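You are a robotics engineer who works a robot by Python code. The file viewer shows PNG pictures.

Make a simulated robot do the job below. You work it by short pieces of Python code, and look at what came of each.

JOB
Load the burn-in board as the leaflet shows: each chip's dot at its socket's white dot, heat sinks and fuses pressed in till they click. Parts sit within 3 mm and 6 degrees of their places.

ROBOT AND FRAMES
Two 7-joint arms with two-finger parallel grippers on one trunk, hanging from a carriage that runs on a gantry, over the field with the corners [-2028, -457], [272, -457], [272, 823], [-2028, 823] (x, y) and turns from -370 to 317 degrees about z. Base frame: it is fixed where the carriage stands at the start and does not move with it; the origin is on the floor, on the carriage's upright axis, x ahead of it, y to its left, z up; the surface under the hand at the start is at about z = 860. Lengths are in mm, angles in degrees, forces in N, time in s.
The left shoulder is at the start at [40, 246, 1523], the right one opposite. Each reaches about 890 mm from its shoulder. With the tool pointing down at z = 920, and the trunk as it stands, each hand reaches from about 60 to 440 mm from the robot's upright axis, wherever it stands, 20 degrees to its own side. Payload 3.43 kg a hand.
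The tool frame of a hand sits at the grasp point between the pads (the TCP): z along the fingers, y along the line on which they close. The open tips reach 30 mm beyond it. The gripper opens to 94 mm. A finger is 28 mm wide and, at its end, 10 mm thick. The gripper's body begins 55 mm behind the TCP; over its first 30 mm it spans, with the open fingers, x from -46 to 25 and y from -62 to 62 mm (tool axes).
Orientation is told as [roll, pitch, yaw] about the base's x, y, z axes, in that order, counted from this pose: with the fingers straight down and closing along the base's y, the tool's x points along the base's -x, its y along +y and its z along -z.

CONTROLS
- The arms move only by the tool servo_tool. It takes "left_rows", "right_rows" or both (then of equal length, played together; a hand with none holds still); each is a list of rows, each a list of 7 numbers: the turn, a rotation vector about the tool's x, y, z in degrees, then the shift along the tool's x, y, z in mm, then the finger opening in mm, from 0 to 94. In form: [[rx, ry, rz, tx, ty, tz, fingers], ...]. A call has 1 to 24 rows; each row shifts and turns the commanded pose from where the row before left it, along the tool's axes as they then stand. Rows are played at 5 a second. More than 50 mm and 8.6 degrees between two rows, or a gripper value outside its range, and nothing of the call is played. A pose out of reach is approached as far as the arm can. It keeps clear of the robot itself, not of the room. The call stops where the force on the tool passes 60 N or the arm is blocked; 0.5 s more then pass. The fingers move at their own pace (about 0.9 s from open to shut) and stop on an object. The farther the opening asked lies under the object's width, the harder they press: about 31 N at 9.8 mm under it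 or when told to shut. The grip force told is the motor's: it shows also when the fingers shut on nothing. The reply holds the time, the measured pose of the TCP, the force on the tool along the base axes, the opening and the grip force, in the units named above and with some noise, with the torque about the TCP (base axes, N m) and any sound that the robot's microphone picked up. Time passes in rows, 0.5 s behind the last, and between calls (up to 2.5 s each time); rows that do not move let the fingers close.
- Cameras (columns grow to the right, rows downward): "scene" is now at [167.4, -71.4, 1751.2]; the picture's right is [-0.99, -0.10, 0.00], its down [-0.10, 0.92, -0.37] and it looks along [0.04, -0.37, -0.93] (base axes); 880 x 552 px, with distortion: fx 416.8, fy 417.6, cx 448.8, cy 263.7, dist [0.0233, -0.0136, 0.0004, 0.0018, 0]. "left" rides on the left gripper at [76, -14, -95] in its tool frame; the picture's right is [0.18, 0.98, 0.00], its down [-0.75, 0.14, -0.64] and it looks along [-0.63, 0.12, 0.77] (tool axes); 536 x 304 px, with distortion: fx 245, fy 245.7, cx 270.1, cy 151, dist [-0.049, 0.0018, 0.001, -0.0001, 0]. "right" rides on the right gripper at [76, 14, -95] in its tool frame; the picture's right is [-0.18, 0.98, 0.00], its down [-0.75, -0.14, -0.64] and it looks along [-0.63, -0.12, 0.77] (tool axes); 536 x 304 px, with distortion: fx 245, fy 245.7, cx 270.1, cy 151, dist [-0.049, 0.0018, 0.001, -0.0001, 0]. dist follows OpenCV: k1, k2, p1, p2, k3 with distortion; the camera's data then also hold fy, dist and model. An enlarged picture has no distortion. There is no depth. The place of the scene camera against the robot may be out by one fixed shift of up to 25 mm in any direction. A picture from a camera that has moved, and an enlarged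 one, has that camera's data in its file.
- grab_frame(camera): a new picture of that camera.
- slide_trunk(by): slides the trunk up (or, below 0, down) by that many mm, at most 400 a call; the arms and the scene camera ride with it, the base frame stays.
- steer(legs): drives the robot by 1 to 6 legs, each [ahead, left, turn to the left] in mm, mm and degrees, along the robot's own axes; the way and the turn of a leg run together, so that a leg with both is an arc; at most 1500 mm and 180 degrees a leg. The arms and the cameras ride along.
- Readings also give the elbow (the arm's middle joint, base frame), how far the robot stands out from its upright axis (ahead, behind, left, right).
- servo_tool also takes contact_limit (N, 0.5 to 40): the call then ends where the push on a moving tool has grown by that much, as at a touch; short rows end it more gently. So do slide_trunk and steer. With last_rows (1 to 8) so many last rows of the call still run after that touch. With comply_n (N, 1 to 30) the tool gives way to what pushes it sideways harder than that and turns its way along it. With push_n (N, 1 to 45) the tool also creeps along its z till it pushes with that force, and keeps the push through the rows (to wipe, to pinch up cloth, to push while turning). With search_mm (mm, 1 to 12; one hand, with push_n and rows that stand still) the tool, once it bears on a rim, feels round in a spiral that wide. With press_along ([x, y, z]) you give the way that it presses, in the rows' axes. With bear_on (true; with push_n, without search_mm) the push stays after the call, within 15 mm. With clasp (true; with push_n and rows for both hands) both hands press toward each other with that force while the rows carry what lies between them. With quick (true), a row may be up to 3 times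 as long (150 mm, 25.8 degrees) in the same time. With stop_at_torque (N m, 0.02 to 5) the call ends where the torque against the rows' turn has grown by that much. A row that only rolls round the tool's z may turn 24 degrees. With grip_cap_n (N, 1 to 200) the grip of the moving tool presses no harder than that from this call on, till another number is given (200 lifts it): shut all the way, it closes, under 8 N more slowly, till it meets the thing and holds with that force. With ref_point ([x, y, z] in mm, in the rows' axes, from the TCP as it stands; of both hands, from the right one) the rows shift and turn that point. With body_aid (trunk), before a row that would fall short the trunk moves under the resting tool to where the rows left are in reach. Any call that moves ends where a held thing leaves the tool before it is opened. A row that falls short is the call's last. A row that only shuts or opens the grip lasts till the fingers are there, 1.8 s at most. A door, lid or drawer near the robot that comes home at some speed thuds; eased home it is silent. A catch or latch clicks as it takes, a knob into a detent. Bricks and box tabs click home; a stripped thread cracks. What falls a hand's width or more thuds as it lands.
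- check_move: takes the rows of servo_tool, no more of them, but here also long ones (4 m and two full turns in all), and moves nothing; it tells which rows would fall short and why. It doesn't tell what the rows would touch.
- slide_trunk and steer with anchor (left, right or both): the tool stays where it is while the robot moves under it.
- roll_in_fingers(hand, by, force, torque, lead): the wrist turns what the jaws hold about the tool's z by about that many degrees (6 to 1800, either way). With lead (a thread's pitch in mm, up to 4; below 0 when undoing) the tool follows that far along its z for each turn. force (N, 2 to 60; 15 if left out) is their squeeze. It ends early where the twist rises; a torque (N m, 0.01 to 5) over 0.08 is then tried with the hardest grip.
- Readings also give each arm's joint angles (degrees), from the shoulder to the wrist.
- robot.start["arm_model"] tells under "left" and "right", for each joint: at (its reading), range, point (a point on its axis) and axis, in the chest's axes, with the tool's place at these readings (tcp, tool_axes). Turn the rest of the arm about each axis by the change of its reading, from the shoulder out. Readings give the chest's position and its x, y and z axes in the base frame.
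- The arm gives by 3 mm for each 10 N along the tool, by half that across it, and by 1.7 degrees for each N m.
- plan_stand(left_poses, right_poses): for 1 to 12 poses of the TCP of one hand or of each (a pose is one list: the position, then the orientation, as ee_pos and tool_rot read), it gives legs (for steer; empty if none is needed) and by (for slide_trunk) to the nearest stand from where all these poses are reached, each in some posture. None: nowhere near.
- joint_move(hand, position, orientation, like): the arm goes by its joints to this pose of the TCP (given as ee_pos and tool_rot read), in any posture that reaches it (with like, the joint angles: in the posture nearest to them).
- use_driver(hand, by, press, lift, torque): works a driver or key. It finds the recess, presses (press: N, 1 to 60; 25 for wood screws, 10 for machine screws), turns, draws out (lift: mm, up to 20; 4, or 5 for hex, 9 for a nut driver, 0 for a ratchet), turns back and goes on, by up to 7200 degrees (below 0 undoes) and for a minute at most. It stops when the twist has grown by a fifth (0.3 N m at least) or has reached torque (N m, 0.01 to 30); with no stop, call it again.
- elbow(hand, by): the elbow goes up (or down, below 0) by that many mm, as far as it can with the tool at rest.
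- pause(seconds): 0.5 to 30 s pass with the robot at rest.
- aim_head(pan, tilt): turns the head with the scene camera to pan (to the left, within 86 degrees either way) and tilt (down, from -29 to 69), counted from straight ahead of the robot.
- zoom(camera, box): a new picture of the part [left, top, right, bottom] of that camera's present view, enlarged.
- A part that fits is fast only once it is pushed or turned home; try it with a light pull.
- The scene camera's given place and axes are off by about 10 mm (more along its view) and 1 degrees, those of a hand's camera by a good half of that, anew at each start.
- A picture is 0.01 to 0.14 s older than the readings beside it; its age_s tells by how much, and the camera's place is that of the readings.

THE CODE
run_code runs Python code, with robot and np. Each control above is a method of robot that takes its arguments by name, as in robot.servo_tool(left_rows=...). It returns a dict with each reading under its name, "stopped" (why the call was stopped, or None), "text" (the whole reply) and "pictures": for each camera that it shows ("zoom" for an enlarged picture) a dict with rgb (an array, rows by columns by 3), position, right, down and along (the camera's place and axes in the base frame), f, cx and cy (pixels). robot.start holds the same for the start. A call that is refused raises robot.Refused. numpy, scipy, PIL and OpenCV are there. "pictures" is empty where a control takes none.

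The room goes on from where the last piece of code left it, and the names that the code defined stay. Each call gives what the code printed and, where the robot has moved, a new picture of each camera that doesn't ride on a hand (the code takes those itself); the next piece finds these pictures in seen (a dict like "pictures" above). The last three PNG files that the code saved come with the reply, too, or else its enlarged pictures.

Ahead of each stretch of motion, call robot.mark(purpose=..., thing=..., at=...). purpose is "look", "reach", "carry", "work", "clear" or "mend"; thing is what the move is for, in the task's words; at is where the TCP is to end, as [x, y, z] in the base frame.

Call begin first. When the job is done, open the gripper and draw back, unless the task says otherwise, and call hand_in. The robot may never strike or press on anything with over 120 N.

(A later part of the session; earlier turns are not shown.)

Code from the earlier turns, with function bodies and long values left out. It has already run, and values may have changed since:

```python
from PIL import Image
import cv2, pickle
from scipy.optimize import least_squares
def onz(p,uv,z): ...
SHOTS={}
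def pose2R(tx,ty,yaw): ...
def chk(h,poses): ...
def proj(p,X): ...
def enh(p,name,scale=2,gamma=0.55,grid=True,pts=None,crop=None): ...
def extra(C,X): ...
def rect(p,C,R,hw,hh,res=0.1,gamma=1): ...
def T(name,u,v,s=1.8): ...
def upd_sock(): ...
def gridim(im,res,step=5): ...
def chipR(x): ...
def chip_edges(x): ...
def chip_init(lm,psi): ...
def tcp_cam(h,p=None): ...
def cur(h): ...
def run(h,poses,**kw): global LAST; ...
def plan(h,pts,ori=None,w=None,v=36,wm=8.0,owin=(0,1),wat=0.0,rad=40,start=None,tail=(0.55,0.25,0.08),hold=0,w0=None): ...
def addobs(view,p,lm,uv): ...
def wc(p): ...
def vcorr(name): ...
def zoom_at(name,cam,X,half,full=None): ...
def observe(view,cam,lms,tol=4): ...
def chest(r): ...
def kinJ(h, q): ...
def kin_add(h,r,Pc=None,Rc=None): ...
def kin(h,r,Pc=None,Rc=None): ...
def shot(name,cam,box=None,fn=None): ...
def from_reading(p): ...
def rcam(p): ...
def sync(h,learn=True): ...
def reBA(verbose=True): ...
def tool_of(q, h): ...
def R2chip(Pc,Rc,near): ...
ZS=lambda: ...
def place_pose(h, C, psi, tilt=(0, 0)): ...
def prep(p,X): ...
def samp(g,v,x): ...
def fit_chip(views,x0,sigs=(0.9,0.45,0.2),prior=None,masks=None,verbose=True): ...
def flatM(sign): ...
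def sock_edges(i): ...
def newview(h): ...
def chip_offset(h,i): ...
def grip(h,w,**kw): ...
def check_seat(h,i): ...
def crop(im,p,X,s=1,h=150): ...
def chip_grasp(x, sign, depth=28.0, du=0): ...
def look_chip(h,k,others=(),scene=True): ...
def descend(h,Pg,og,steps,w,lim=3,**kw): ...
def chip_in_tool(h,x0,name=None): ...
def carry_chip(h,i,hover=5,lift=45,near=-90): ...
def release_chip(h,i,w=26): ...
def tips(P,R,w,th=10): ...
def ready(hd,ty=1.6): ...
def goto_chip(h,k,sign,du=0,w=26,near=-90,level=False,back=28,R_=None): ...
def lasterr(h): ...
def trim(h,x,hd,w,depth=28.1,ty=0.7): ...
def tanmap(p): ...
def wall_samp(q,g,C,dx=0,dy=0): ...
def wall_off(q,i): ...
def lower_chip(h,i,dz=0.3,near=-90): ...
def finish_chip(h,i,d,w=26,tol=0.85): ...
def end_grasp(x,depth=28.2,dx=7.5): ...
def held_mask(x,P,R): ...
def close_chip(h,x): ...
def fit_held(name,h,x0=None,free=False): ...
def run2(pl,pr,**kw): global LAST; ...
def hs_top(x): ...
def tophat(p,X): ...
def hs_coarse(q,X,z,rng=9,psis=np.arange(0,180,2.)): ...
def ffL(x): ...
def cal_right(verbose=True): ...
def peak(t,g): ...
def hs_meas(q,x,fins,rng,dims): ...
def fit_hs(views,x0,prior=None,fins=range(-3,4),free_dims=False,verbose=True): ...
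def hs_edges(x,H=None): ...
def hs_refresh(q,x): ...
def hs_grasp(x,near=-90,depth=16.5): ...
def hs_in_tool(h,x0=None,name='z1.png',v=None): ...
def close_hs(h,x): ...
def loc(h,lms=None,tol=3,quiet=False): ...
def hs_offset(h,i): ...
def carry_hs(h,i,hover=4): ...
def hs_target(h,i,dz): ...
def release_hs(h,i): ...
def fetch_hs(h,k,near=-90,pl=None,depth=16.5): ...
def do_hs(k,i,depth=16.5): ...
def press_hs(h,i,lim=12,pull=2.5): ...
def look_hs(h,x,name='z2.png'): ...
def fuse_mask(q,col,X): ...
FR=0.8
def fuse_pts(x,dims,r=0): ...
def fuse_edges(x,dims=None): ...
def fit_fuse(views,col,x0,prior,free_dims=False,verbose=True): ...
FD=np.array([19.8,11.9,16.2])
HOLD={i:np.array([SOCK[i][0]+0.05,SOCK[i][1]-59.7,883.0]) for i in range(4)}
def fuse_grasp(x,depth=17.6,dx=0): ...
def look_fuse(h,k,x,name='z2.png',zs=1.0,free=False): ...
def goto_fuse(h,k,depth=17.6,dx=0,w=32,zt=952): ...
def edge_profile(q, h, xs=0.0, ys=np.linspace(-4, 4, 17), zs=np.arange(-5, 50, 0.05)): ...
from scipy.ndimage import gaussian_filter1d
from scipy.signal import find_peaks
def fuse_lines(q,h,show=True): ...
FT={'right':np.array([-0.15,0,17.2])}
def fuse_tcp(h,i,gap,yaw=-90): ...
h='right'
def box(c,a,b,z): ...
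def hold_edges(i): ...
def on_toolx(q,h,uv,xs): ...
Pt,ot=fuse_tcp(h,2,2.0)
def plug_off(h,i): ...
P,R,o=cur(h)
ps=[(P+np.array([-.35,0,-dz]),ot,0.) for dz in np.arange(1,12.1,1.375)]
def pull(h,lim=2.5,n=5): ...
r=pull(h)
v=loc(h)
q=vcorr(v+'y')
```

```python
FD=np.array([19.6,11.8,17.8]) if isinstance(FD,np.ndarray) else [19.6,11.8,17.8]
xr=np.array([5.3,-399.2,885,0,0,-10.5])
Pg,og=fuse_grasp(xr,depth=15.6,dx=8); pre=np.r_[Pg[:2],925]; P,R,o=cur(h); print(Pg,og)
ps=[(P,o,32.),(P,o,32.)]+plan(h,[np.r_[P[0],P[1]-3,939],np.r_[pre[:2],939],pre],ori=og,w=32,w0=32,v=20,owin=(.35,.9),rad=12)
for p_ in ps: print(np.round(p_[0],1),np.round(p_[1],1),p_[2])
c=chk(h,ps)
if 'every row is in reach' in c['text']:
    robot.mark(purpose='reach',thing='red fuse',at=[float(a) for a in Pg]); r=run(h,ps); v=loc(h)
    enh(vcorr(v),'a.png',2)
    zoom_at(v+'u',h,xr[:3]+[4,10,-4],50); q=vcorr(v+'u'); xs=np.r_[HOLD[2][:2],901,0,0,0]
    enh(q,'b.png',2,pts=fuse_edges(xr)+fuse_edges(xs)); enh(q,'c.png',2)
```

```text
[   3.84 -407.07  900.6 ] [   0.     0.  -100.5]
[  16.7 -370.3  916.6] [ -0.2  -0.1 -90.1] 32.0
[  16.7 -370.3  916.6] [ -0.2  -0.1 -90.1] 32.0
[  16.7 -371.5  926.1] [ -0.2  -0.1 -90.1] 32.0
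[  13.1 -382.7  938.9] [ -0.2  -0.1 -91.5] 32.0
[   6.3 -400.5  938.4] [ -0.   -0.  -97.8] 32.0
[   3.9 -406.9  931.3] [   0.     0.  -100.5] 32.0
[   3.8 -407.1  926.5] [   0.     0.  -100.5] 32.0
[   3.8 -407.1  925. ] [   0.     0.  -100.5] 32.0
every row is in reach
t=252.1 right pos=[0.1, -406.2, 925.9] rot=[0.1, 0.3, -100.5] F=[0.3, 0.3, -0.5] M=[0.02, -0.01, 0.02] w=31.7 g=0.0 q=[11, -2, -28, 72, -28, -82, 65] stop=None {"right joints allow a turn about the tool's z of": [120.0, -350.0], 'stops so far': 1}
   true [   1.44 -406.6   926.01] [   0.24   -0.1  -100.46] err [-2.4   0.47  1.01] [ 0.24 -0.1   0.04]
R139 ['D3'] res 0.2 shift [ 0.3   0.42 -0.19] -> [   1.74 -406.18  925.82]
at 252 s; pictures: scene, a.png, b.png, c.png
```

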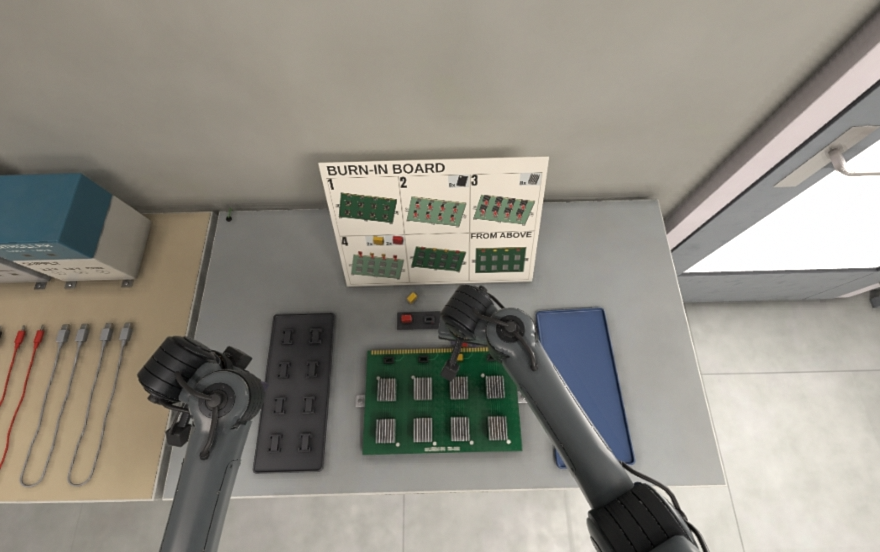

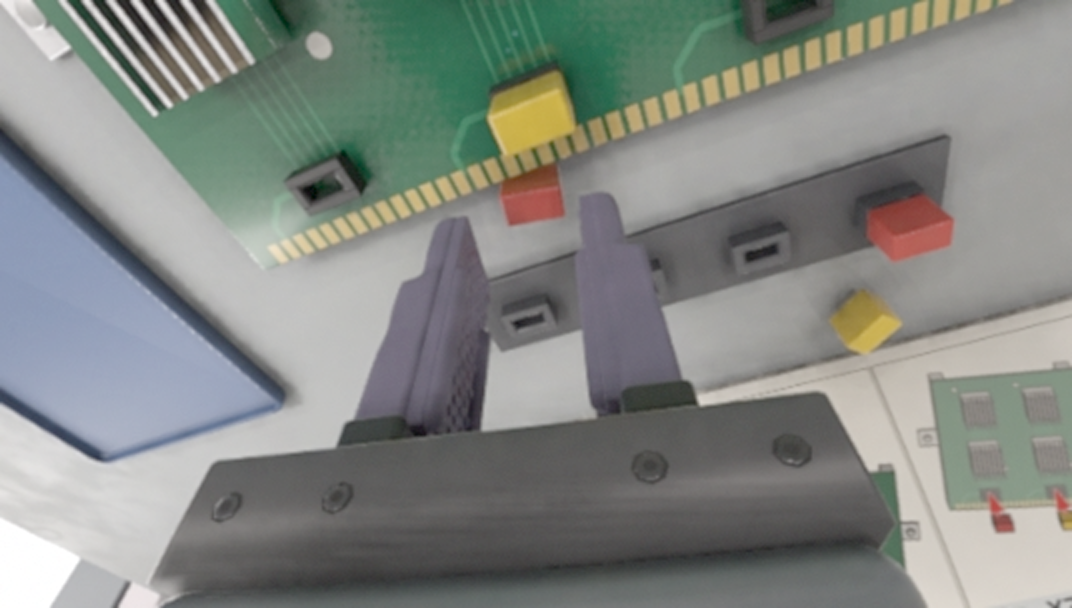

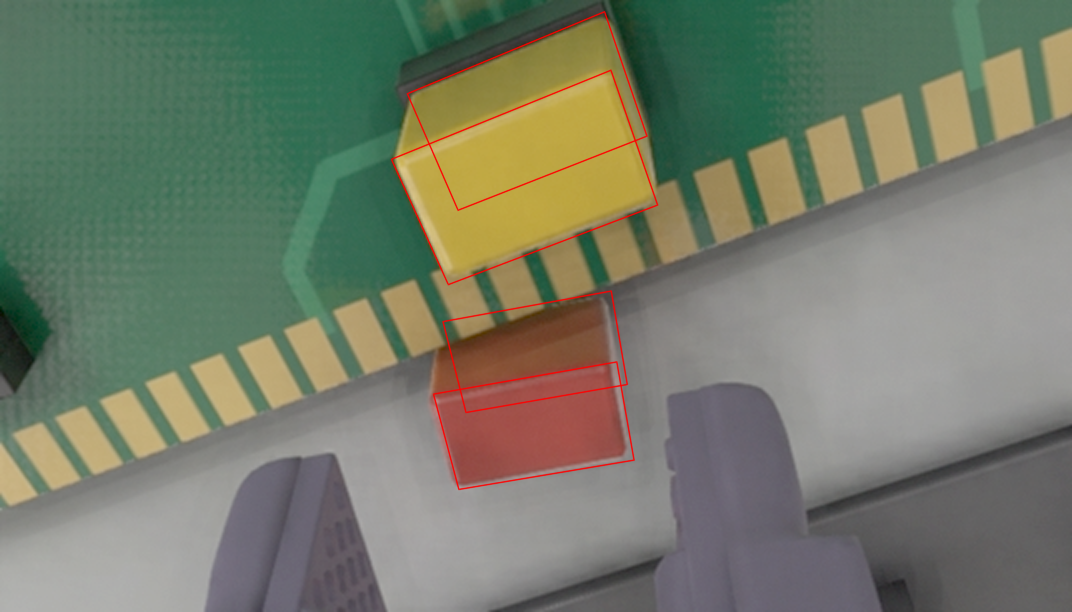

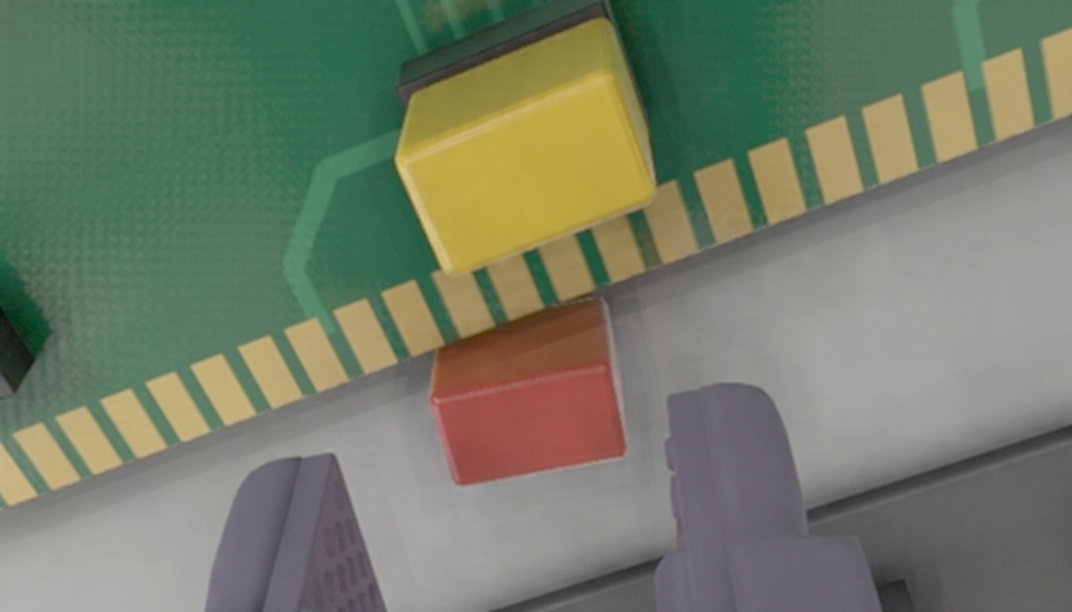

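```python
zoom_at(v+'a',h,xs[:3]-[0,0,6],26); qa=vcorr(v+'a')
zoom_at(v+'b',h,xr[:3]-[0,0,6],24); qb=vcorr(v+'b')
ps_=zoom_at('scz','scene',np.array([10,-385,890.]),26); qs=wc(ps_)
enh(qa,'a.png',2,gamma=.7); enh(qb,'b.png',2,gamma=.7); enh(qs,'c.png',1,gamma=.7,pts=fuse_edges(xr)+fuse_edges(xs))
print(FR)
```

```text
0.8
at 252 s; pictures: a.png, b.png, c.png
```

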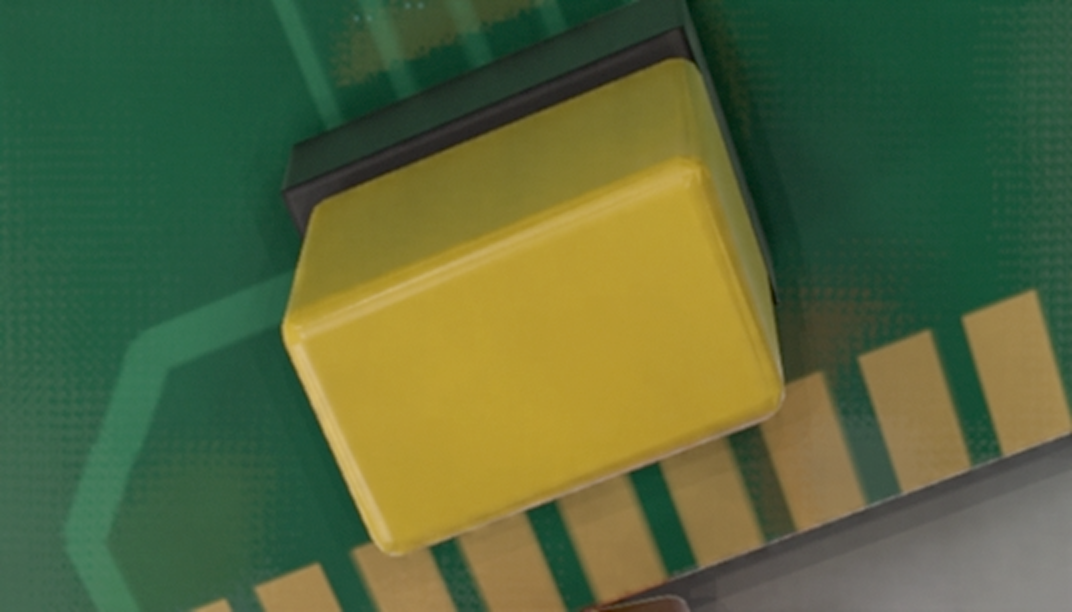

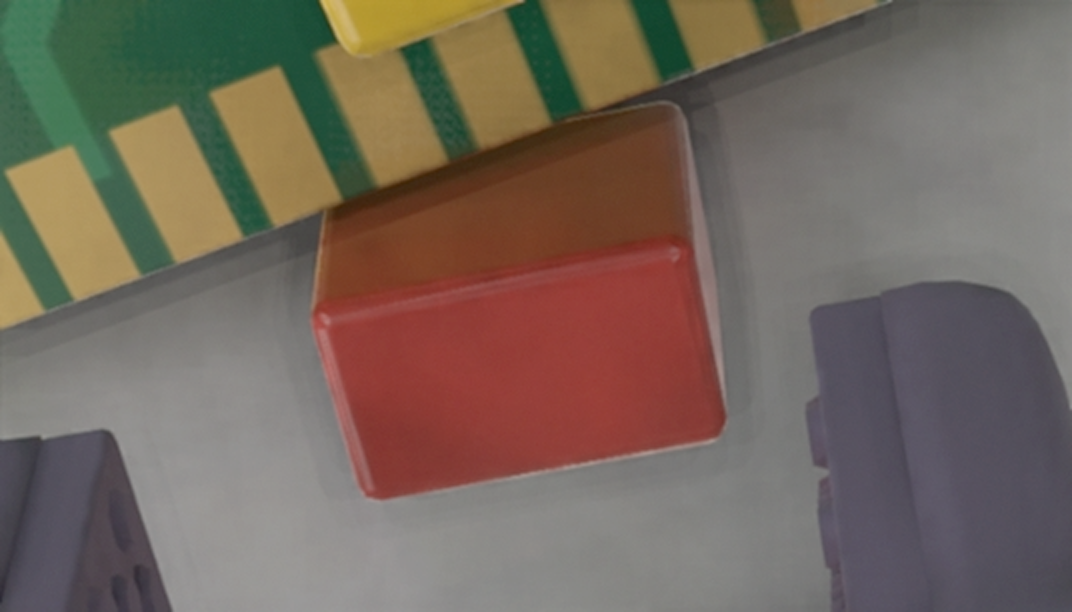

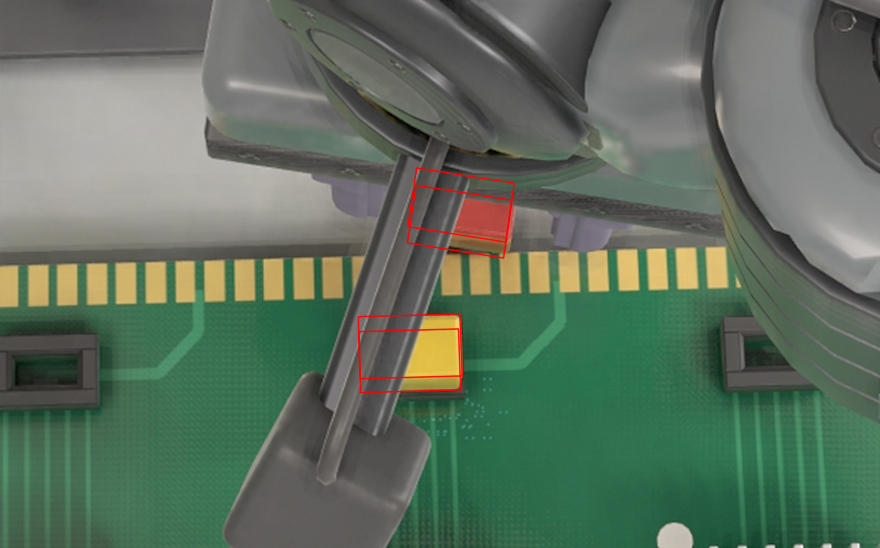

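```python
def hull_dist(q,y,dims,uv,r=0.8):
    c=proj(q,fuse_pts(y,dims,r)); s=q['f']/((y[:3]-q['position'])@q['along'])
    hl=cv2.convexHull(c.astype(np.float32),returnPoints=False)[:,0]; Hh=c[hl]; out=[]
    for p in uv:
        d=[]
        for a,b in zip(Hh,np.roll(Hh,-1,0)):
            t=np.clip((p-a)@(b-a)/((b-a)@(b-a)),0,1); d.append(np.linalg.norm(p-a-t*(b-a)))
        ins=cv2.pointPolygonTest(Hh.astype(np.float32),(float(p[0]),float(p[1])),False)>0
        out.append((-1 if ins else 1)*min(d)/s-r)
    return np.array(out)
def U(pts,sc=2): return (np.array(pts,float)+.5)/sc-.5
ya=U([(400,168),(600,88),(304,240),(292,290),(310,402),(358,508),(500,515),(700,442),(776,330),(690,60),(284,330),(390,555),(780,408)])
def f(z):
    y=np.array([z[0],z[1],z[2],0,0,z[3]]); return np.r_[hull_dist(qa,y,z[4:7],ya)/.08,(z[:2]-HOLD[2][:2])/.3,z[3]/1.5,(z[2]-z[6]-883)/.4]
s=least_squares(f,np.r_[HOLD[2][:2],901,0,19.6,11.8,17.8],loss='soft_l1'); print(s.x,s.fun.round(1)); zY=s.x
rb=U([(620,108),(672,102),(321,250),(315,300),(335,410),(357,472),(450,489),(650,452),(702,250),(720,380),(724,430),(372,498)])
for zt in (884,885,886):
    def f(z): return hull_dist(qb,np.array([z[0],z[1],zt,0,0,z[2]]),zY[4:7],rb)/.08
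    s=least_squares(f,[5,-399,-10],loss='soft_l1'); print(zt,s.x,s.fun.round(1),s.cost)
print('board edge',[onz(qb,u,875.6) for u in U([(0,329),(250,232),(540,125),(880,3)])])
Pq,Rq=tool_of(qb,h)
for u in [(813,310),(105,431)]:
    d=qb['along']+qb['right']*(U([u])[0][0]-qb['cx'])/qb['f']+qb['down']*(U([u])[0][1]-qb['cy'])/qb['f']; C=(qb['position']-Pq)@Rq; d=d@Rq; print('tip',C+d*(30-C[2])/d[2])
```

```text
[  16.62 -369.27  900.95   -0.55   19.81   11.46   17.97] [ 0.3  0.2 -0.3  0.2  0.5 -0.3 -0.2  0.5  0.7 -0.6 -0.2 -0.1 -0.2  0.5 -0.  -0.4 -0.1]
884 [   4.43 -399.72  -10.47] [ 1.8 -0.  -1.2 -1.4  0.  -3.4  2.2  0.1 -5.2 -1.9 -1.1 -0.4] 12.323978550427345
885 [   4.69 -399.23  -10.91] [ 1.3 -0.6 -1.4 -1.6 -0.2 -4.   2.1 -0.8 -6.4 -3.  -2.5 -0.1] 16.533123242488987
886 [   4.96 -398.76  -11.38] [ 1.1 -0.5 -1.3 -1.5 -0.3 -4.4  1.9 -2.  -7.7 -4.3 -4.1 -0. ] 21.38467952753141
board edge [array([[ -22.3 , -390.93,  875.6 ]]), array([[  -7.4, -390.7,  875.6]]), array([[   9.  , -390.72,  875.6 ]]), array([[  27.22, -390.91,  875.6 ]])]
tip [14.03 16.82 30.  ]
tip [ 14.07 -17.13  30.  ]
at 252 s; pictures: none, as the robot has not moved
```

```python
FD=np.array([19.8,11.5,18.0])
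print([k for k in SHOTS if SHOTS[k]['cam']=='scene'][-30:])
q3=wc(SHOTS['lf3']); uv=proj(q3,xr[:3])[0]; x0,y0=int(uv[0])-50,int(uv[1])-36
im=q3['rgb'][y0:y0+80,x0:x0+100]; Image.fromarray(cv2.resize((255*(im/255.)**.7).astype(np.uint8),None,fx=9,fy=9,interpolation=cv2.INTER_CUBIC)).save('a.png'); print(x0,y0)
def f(z): return np.r_[hull_dist(qb,z,FD,rb)/.08,(z[2]-884.5)/2]
s=least_squares(f,[5,-399,884,0,0,-10],loss='soft_l1'); print(s.x,s.fun.round(1),s.cost)
enh(qb,'b.png',2,gamma=.7,pts=fuse_edges(s.x))
```

```text
['S7h2', 'S7h3', 'S7h4', 'S7h5', 'S7h6', 'S7h7', 'S8', 'S8s0', 'S8s1', 'S8s2', 'S8s3', 'S8s4', 'S8s5', 'S8s6', 'S8s7', 'S9', 'S10', 'S10Ya', 'S10Ra', 'S10Rb', 'S10Yb', 'S10H0', 'S10H1', 'S10H2', 'S10H3', 'sc_now', 'lf1', 'lf2', 'lf3', 'scz']
471 232
[   4.09 -400.77  882.33    1.98    0.71  -10.58] [-0.2  0.3 -0.9  0.8  1.6 -1.7  1.2  0.1 -0.8  0.2 -0.1 -1.5 -1.1] 4.699884010112394
at 252 s; pictures: a.png, b.png
```

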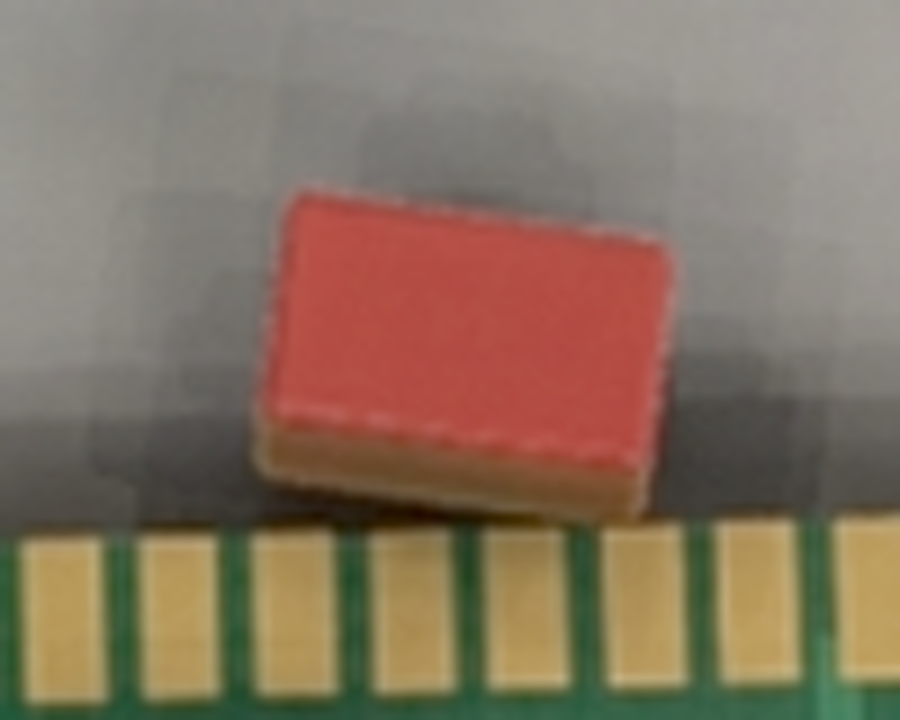

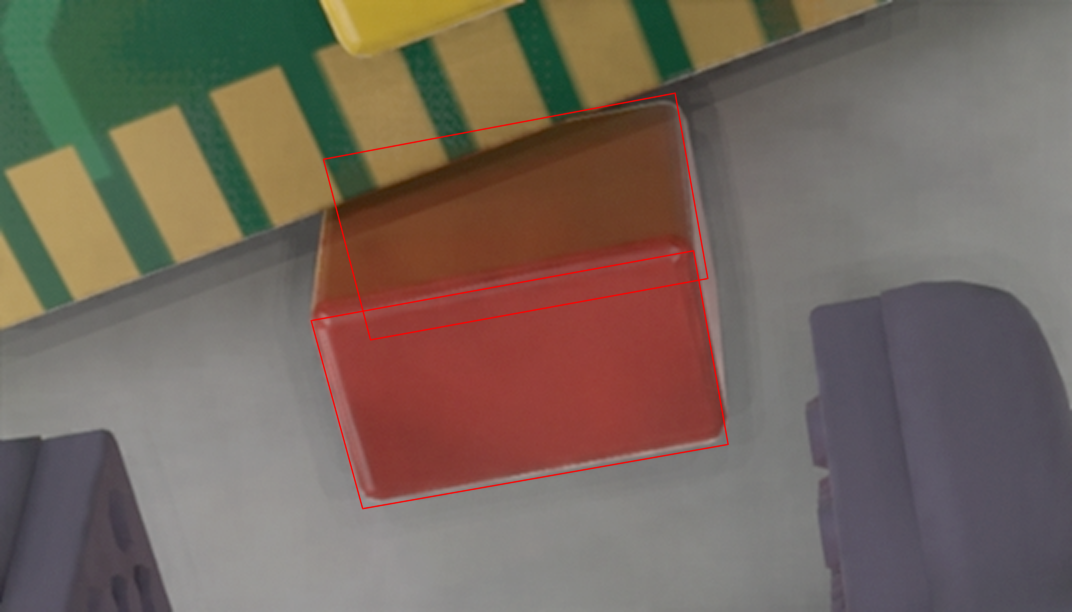

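```python
r3=U([(400,197),(600,227),(672,300),(656,440),(350,490),(550,513),(277,270),(256,420)],9)+[471,232]
def f(z): return np.r_[hull_dist(qb,z[:6],FD+[z[6],0,0],rb)/.08,hull_dist(q3,z[:6]+np.r_[z[7:9],0,0,0,0],FD+[z[6],0,0],r3)/.12,(z[2]-884.4)/.5,z[3:5]/2,z[6]/.4,z[7:9]/.5]
s=least_squares(f,[5,-399,884,0,0,-10,0,0,0],loss='soft_l1'); print(s.x,s.fun.round(1),s.cost)
xr=s.x[:6].copy(); xr[3:5]=0
for dx in (7,8,9,10):
    Pg,og=fuse_grasp(xr,depth=15.6,dx=dx); R=pose2R(*og)
    print(dx,Pg,[np.round((Pg+R@[14,yy,30])[1]+390.8,1) for yy in(-26,-23,-16,-10,16)])
```

```text
[   4.45 -399.96  883.79    1.19    1.2   -10.55   -0.16    0.23   -0.34] [-0.5  0.3 -1.4  0.4  1.7 -1.7  0.7  0.1 -0.4 -0.2 -0.6 -2.   0.2  0.4  0.2  0.9  2.4 -0.8  0.1  2.1 -1.2  0.6  0.6 -0.4  0.5 -0.7] 9.591127445181243
7 [   3.17 -406.84  899.39] [np.float64(2.5), np.float64(1.9), np.float64(0.6), np.float64(-0.4), np.float64(-5.2)]
8 [   2.98 -407.83  899.39] [np.float64(1.5), np.float64(0.9), np.float64(-0.3), np.float64(-1.4), np.float64(-6.2)]
9 [   2.8  -408.81  899.39] [np.float64(0.5), np.float64(-0.0), np.float64(-1.3), np.float64(-2.4), np.float64(-7.2)]
10 [   2.62 -409.79  899.39] [np.float64(-0.5), np.float64(-1.0), np.float64(-2.3), np.float64(-3.4), np.float64(-8.2)]
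at 252 s; pictures: none, as the robot has not moved
```

```python
Pg,og=fuse_grasp(xr,depth=16.5,dx=10.3); print(Pg)
robot.mark(purpose='reach',thing='red fuse',at=[float(a) for a in Pg])
r=descend(h,Pg+[0,0,9]+0.3*lasterr(h),og,(8,3,1,0),29); v=loc(h)
zoom_at(v+'b',h,xr[:3]-[0,0,6],34); qb2=vcorr(v+'b'); enh(qb2,'a.png',2,gamma=.7,pts=fuse_edges(xr)); enh(vcorr(v),'b.png',2)
P,R,o=cur(h); print('in tool',(xr[:3]-P)@R,[np.round((P+R@[14,yy,30])+[0,390.8,-875.6],1) for yy in(-24.5,-14.5)])
```

```text
[   2.56 -410.09  900.29]
t=253.5 right pos=[3.0, -409.3, 909.9] rot=[-0.2, -0.4, -100.6] F=[-0.2, -0.4, 1.1] M=[0.0, -0.01, -0.01] w=28.9 g=0.1 q=[12, -1, -31, 68, -26, -78, 65] stop=None {"right joints allow a turn about the tool's z of": [100.0, -350.0], 'stops so far': 1}
   true [   2.38 -410.02  909.12] [  -0.34    0.33 -100.53] err [ 0.54 -0.07 -0.47] [-0.34  0.33  0.02]
R140 ['D3'] res 0.0 shift [-0.08  0.01  0.04] -> [   2.3  -410.01  909.16]
in tool [10.45  0.4  25.3 ] [array([-19.4,  -1.1,   3.6]), array([-9.6, -3. ,  3.5])]
at 254 s; pictures: scene, a.png, b.png
```

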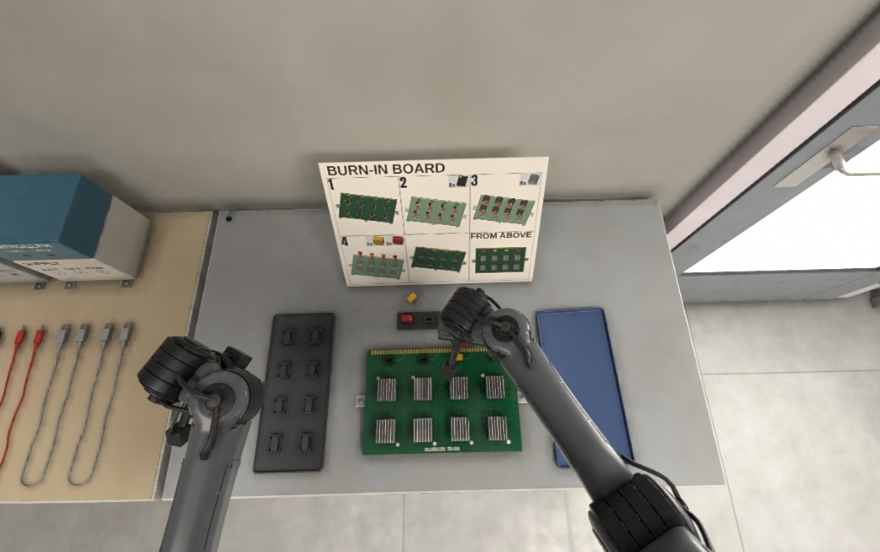

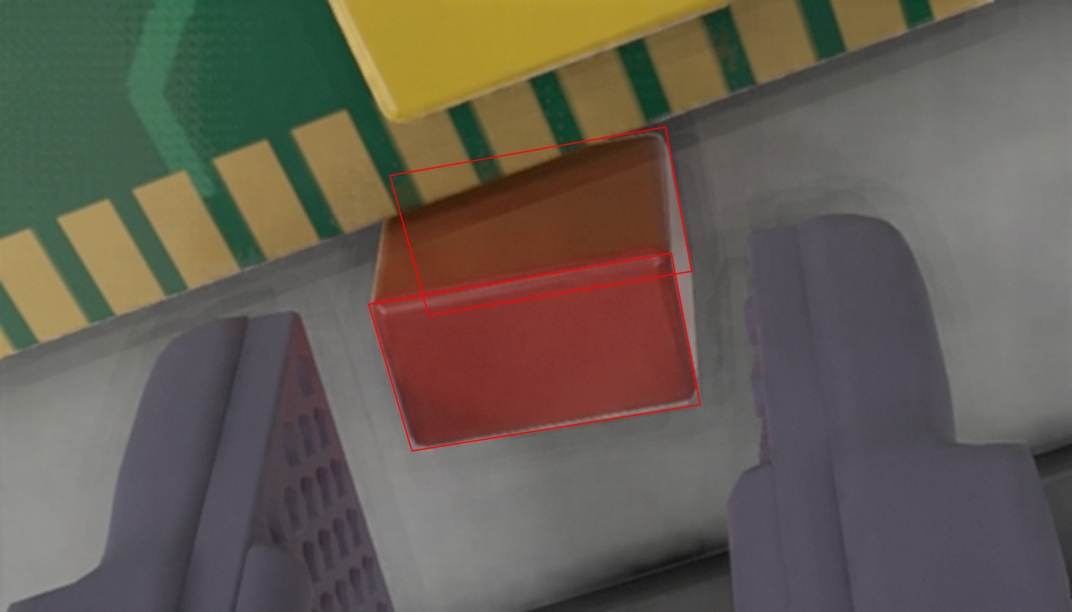

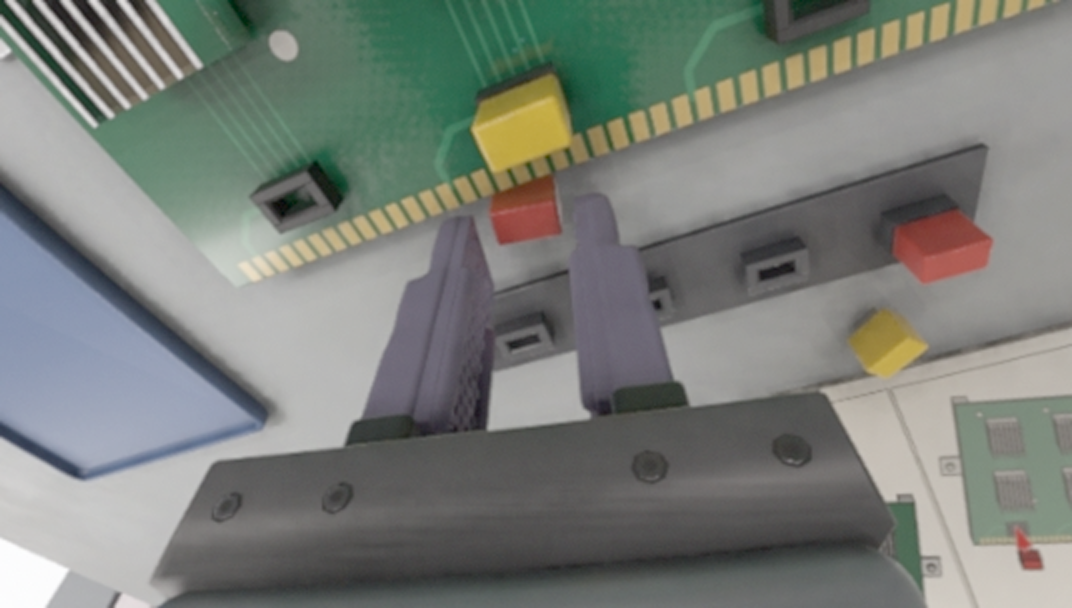

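```python
r=descend(h,Pg,og,(5,2,0.5,0),29); v=loc(h)
zoom_at(v+'b',h,xr[:3]-[0,0,6],36); qb2=vcorr(v+'b'); enh(qb2,'a.png',2,gamma=.7,pts=fuse_edges(xr))
P,R,o=cur(h); t=(xr[:3]-P)@R; print('in tool',t,[np.round((P+R@[14,yy,30])+[0,390.8,-875.6],1) for yy in(-24.5,-14.5)])
if not r['stopped'] and abs(t[1])<1.0 and t[0]<11.6:
    fuse_lines(qb2,h)
    r=grip(h,0,grip_cap_n=200); v=loc(h)
    zoom_at(v+'b',h,xr[:3]-[0,0,6],36); q=vcorr(v+'b'); enh(q,'b.png',2,gamma=.7,pts=fuse_edges(xr))
    P,R,o=cur(h); print('in tool',(xr[:3]-P)@R)
```

```text
t=254.5 right pos=[3.1, -410.9, 901.6] rot=[0.2, 0.2, -100.5] F=[0.0, 0.1, -0.5] M=[0.01, -0.02, -0.02] w=28.9 g=0.1 q=[13, -1, -31, 66, -26, -76, 65] stop=None {"right joints allow a turn about the tool's z of": [90.0, -350.0], 'stops so far': 1}
   true [   3.12 -410.87  901.52] [   0.16   -0.21 -100.49] err [ 0.56 -0.78  1.23] [ 0.16 -0.21  0.06]
R141 ['D3'] res 0.2 shift [ 0.12  0.82 -0.15] -> [   3.24 -410.05  901.37]
in tool [10.07 -0.71 17.62] [array([-18.2,  -0.9,  -4.3]), array([-8.4, -2.7, -4.2])]
cam [ 82.33  18.19 -98.62]
 sat [(np.float64(3.35), 3.9), (np.float64(24.35), 29.0), (np.float64(43.5), -4.3), (np.float64(45.15), 7.5)]
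 lum [(np.float64(3.4), 0.87), (np.float64(4.95), 1.04), (np.float64(5.95), 0.71), (np.float64(7.75), 0.54), (np.float64(8.4), 0.48), (np.float64(23.15), -0.39), (np.float64(23.8), 1.87), (np.float64(24.4), -2.47), (np.float64(43.5), 0.4), (np.float64(45.15), -1.06), (np.float64(46.25), -0.47)]
t=255.3 right pos=[3.1, -410.9, 901.6] rot=[0.2, 0.2, -100.4] F=[-0.9, -0.7, 0.1] M=[-0.01, -0.02, 0.0] w=18.8 g=31.0 q=[13, -1, -31, 66, -26, -76, 65] stop=None {'left_mean force': [0.13, -0.09, -0.05], 'right_mean force': [-0.28, 0.01, -0.07], "right joints allow a turn about the tool's z of": [90.0, -350.0], 'stops so far': 1}
   true [   2.98 -410.56  901.08] [   0.19   -0.19 -100.46] err [-0.26 -0.51 -0.29] [0.   0.03 0.05]
R142 ['D3'] res 0.1 shift [ 0.13  0.5  -0.12] -> [   3.11 -410.07  900.96]
in tool [10.11 -0.57 17.21]
at 255 s; pictures: scene, a.png, b.png
```

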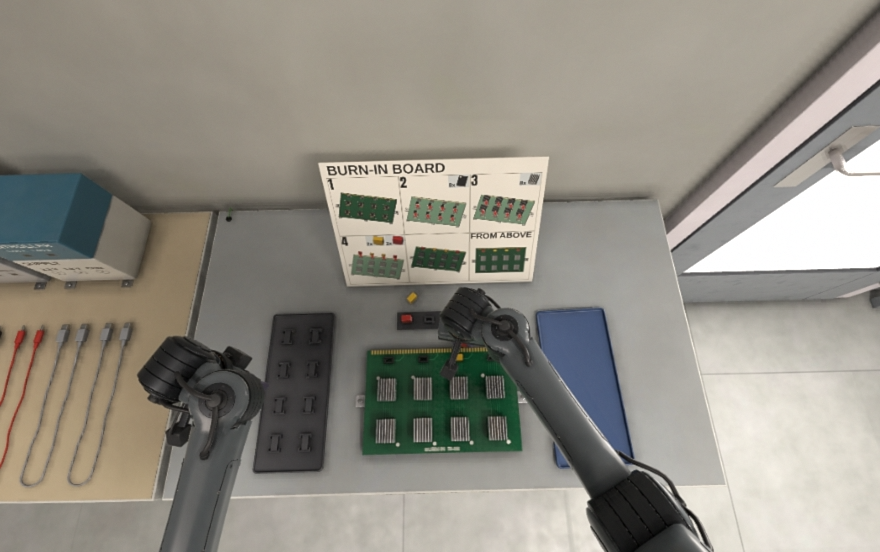

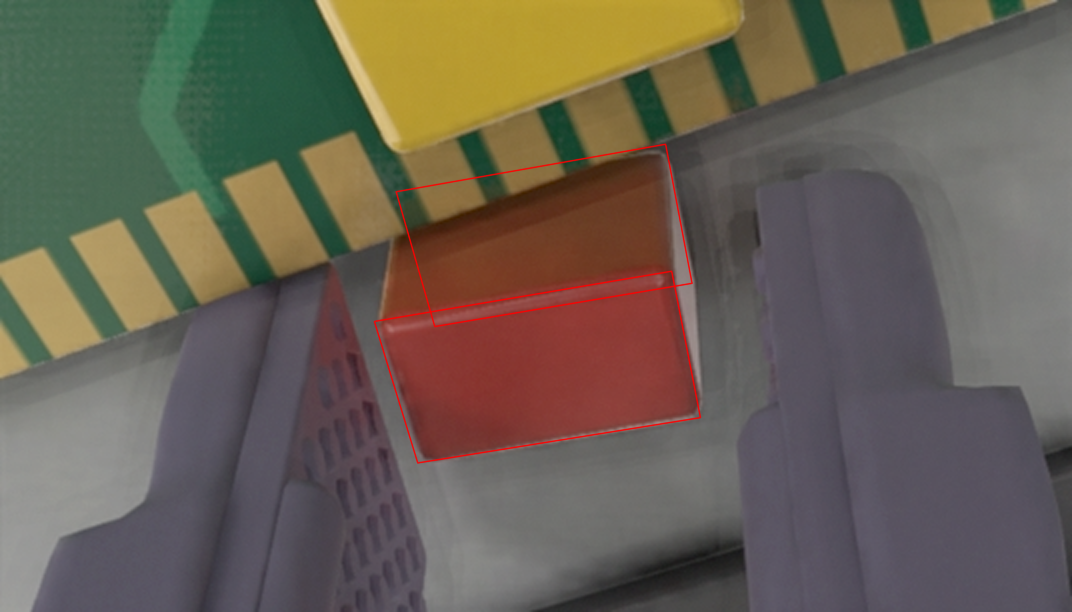

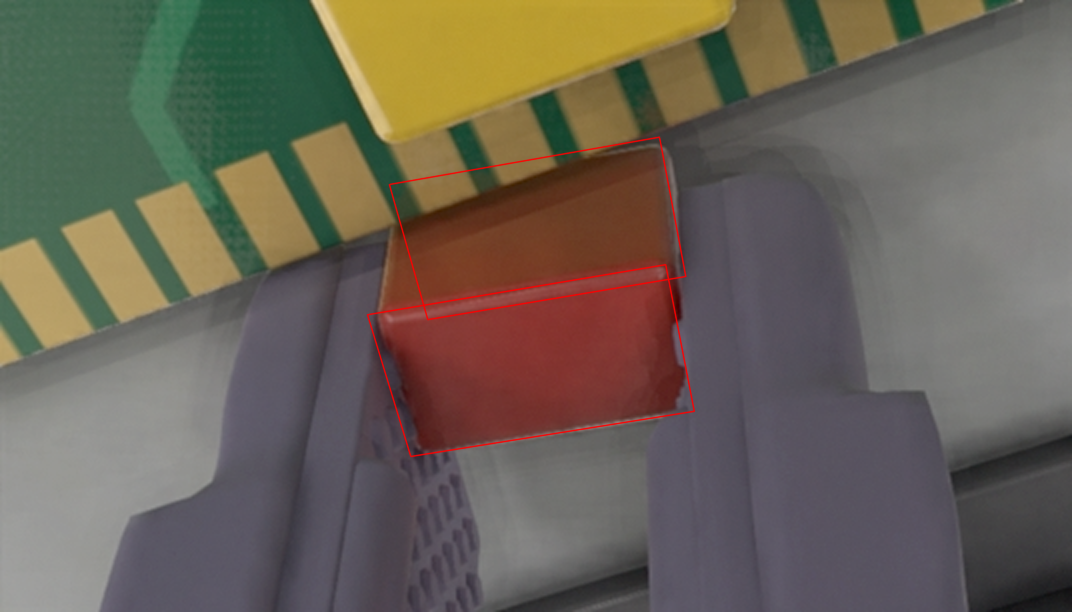

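```python
FT[h]=np.array([10.4,0,16.7]); FLEN=24.3
Pt,ot=fuse_tcp(h,3,5); P,R,o=cur(h); print(Pt)
ps=plan(h,[np.r_[P[0],P[1]-3,943],np.r_[Pt[:2],944],Pt],ori=ot,w=0,v=26,owin=(.3,.85),rad=16); c=chk(h,ps)
for p_ in ps: print(np.round(p_[0],1),np.round(p_[1],1),p_[2])
if 'every row is in reach' in c['text']:
    robot.mark(purpose='carry',thing='red fuse',at=[float(a) for a in fuse_tcp(h,3,-6.3)[0]])
    r=run(h,ps); v=loc(h)
    zoom_at(v+'w',h,HOLD[3]+[0,0,8],32); q=vcorr(v+'w'); enh(q,'a.png',2,pts=hold_edges(3)); enh(q,'b.png',2,gamma=.45)
    print(plug_off(h,3))
```

```text
[ -55.52 -379.61  929.  ]
every row is in reach
[   3.1 -411.   913.9] [   0.2   -0.2 -100.5] 0.0
[  -0.3 -410.8  938.9] [  0.2  -0.2 -99.9] 0.0
[ -22.  -398.8  943.4] [  0.1  -0.1 -95.3] 0.0
[ -44.5 -385.9  943.7] [  0.   -0.  -90.7] 0.0
[ -54.9 -380.   937.5] [  0.   0. -90.] 0.0
[ -55.5 -379.6  931.1] [  0.   0. -90.] 0.0
[ -55.5 -379.6  929. ] [  0.   0. -90.] 0.0
t=257.0 right pos=[-55.5, -380.6, 930.0] rot=[0.1, -0.2, -90.4] F=[0.4, -0.1, 0.8] M=[0.01, 0.0, 0.03] w=18.8 g=30.4 q=[4, 3, -22, 82, -36, -83, 56] stop=None {"right joints allow a turn about the tool's z of": [190.0, -340.0], 'stops so far': 1}
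   true [ -55.29 -380.67  929.78] [ -0.22  -0.13 -90.43] err [ 0.23 -1.06  0.78] [-0.22 -0.13 -0.43]
R143 ['D3'] res 0.1 shift [ 0.24  0.41 -0.13] -> [ -55.04 -380.27  929.65]
[ 0.66 -0.8   5.62]
at 257 s; pictures: scene, a.png, b.png
```

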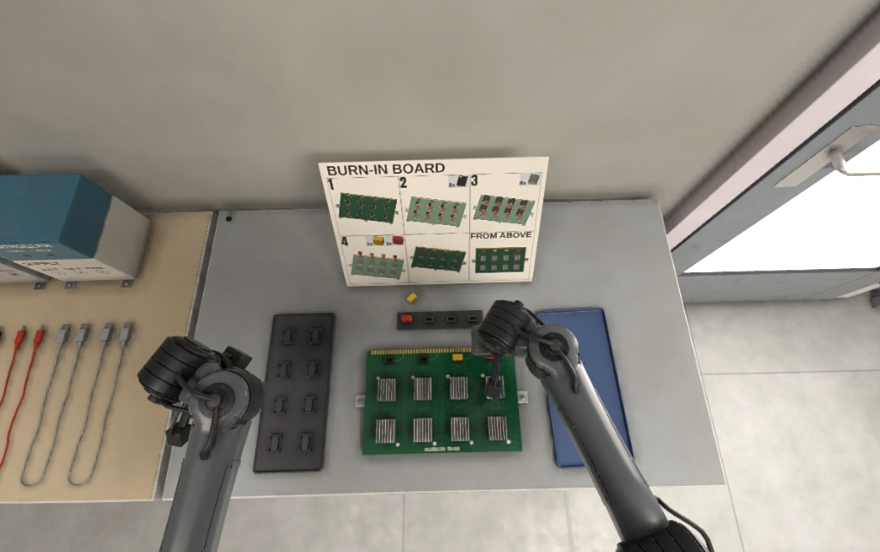

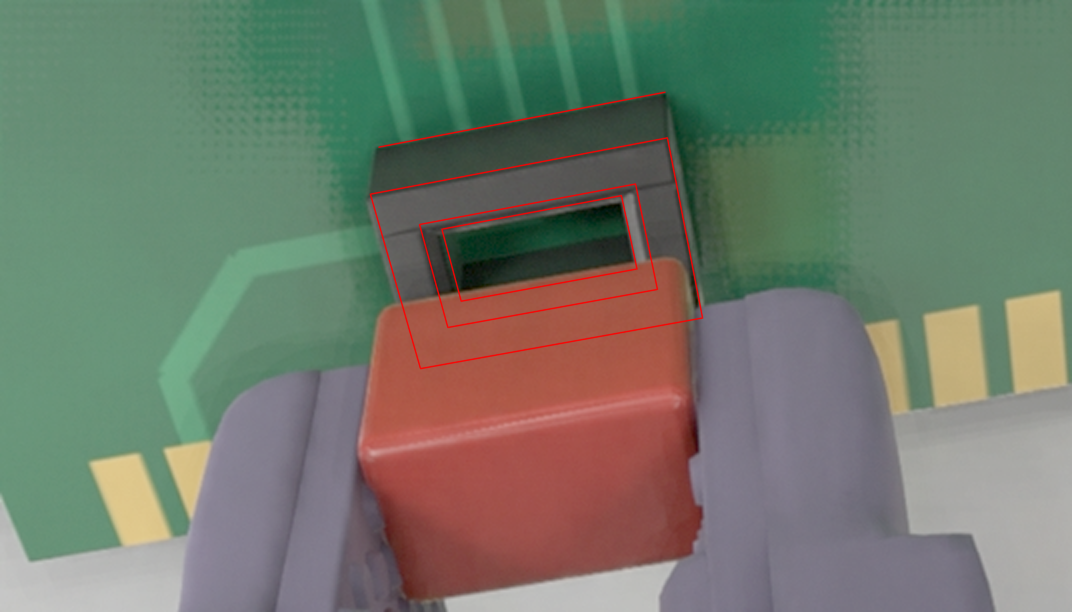

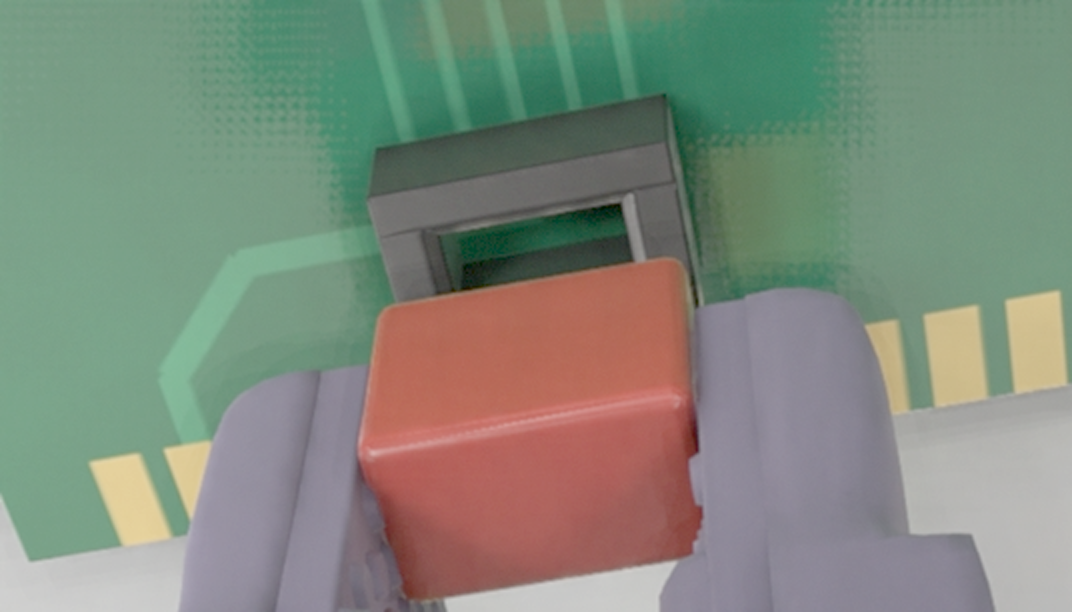

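```python
def edge_model(xc,zt,pitch,C):
    a=np.radians(pitch); Rm=np.array([[np.cos(a),np.sin(a)],[-np.sin(a),np.cos(a)]]); out=[]
    for (u,w),sg in(((-4.95,.8),-1),((4.95,.8),0),((4.95,17.2),1)):
        p=np.array([xc,zt])+Rm@[u,w]; d=p-[C[0],C[2]]; an=np.arctan2(-d[0],d[1])-sg*np.arcsin(.8/np.linalg.norm(d))
        out.append(C[2]+C[0]/np.tan(an))
    return np.array(out)
def inhand(meas,zt,C,off=np.array([-.1,-.3,-.1])):
    s=least_squares(lambda z:np.r_[(edge_model(z[0],z[1],z[2],C)+off-meas)/.15,(z[1]-zt)/.3,z[2]/3],[5,zt,0]); a=np.radians(s.x[2])
    print('top x,z,pitch',s.x,'res',s.fun.round(1),'plug x',s.x[0]+24.3*np.sin(a)); return s.x
def lines2(q,h,z0=-5,z1=80):
    zs,c,C=edge_profile(q,h,zs=np.arange(z0,z1,.05)); sat=(c.max(1)-c.min(1))/(c.max(1)+1); lum=c.mean(1); rg=c[:,0]-c[:,1]
    for nm,a in(('sat',sat*100),('lum',lum),('r-g',rg)):
        d=gaussian_filter1d(a,4,order=1); pk,_=find_peaks(np.abs(d),height=np.abs(d).max()*.15); print(nm,[(round(float(zs[i]),2),round(float(d[i]),1)) for i in pk])
    return C
C=lines2(q,h)
inhand(np.array([9.75,24.9,44.95]),15.5,C); inhand(np.array([9.7,25.1,44.4]),15.5,C)
```

```text
sat [(23.95, 3.7), (44.05, -0.6), (44.8, 0.9), (65.4, -1.1), (66.3, -2.7), (70.55, 1.9), (76.5, -1.6)]
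lum [(19.7, 3.4), (20.4, 3.3), (23.8, -7.6), (44.1, 1.4), (44.75, -1.6), (65.85, -2.6), (76.8, 1.9)]
r-g [(23.95, 2.2), (44.9, 0.6), (46.1, -0.8), (65.65, -3.0), (70.95, -0.7)]
top x,z,pitch [ 1.01 15.49  0.8 ] res [ 0.1  0.  -0.  -0.   0.3] plug x 1.3461567697314436
top x,z,pitch [ 1.06 15.5  -0.59] res [-0.  -0.   0.   0.  -0.2] plug x 0.8142893559804474
at 257 s; pictures: none, as the robot has not moved
```

```python
z=inhand(np.array([23.85,44.4,65.9]),16.7,C)
FT[h]=np.array([z[0]+24.3*np.sin(np.radians(z[2]))*0.6,-0.1,16.7]); print(FT[h],plug_off(h,3))
def plug_move(h,i,gaps,lim,bias=(0,-0.2)):
    P,R,o=cur(h); Rt=pose2R(0,0,-90); Pt=HOLD[i]+np.r_[bias,0]-Rt@(FT[h]+[0,0,FLEN]); g0=plug_off(h,i)[2]; ps=[]
    for k,g in enumerate(gaps):
        a=min(1,0.8+0.2*k); ps.append((np.r_[P[:2]+(Pt[:2]-P[:2])*a,Pt[2]+g],np.array([0,0,-90.]),0.))
    return run(h,ps,contact_limit=lim)
r=plug_move(h,3,(3.5,2,1.5),3); v=loc(h)
zoom_at(v+'w',h,HOLD[3]+[0,0,6],28); q=vcorr(v+'w'); enh(q,'a.png',2,pts=hold_edges(3)); print(plug_off(h,3))
```

```text
top x,z,pitch [10.68 16.48 -1.49] res [ 1.9 -1.  -0.4 -0.7 -0.5] plug x 10.050952749271174
[10.3 -0.1 16.7] [ 0.56 -0.9   5.62]
t=258.2 right pos=[-55.8, -380.1, 926.2] rot=[0.2, 0.3, -89.9] F=[-0.1, -0.4, 1.0] M=[-0.04, -0.02, -0.02] w=18.8 g=31.2 q=[4, 3, -22, 81, -36, -82, 56] stop=stopped in row 3 (right hand): the force on the tool changed by as much as was asked; the commanded pose now lies on the row's line, as far along as the tool got {"right joints allow a turn about the tool's z of": [180.0, -340.0], 'stops so far': 1, 'stopped in row 3 (right hand)': "the force on the tool changed by as much as was asked; the commanded pose now lies on the row's line, as far along as the tool got"}
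   true [ -56.05 -380.15  925.45] [  0.31  -0.17 -89.93] err [-0.63 -0.44 -0.05] [ 0.31 -0.17  0.07]
R144 ['D3'] res 0.2 shift [ 0.69  0.41 -0.13] -> [ -55.36 -379.74  925.32]
[0.19 0.01 1.38]
at 258 s; pictures: scene, a.png
```

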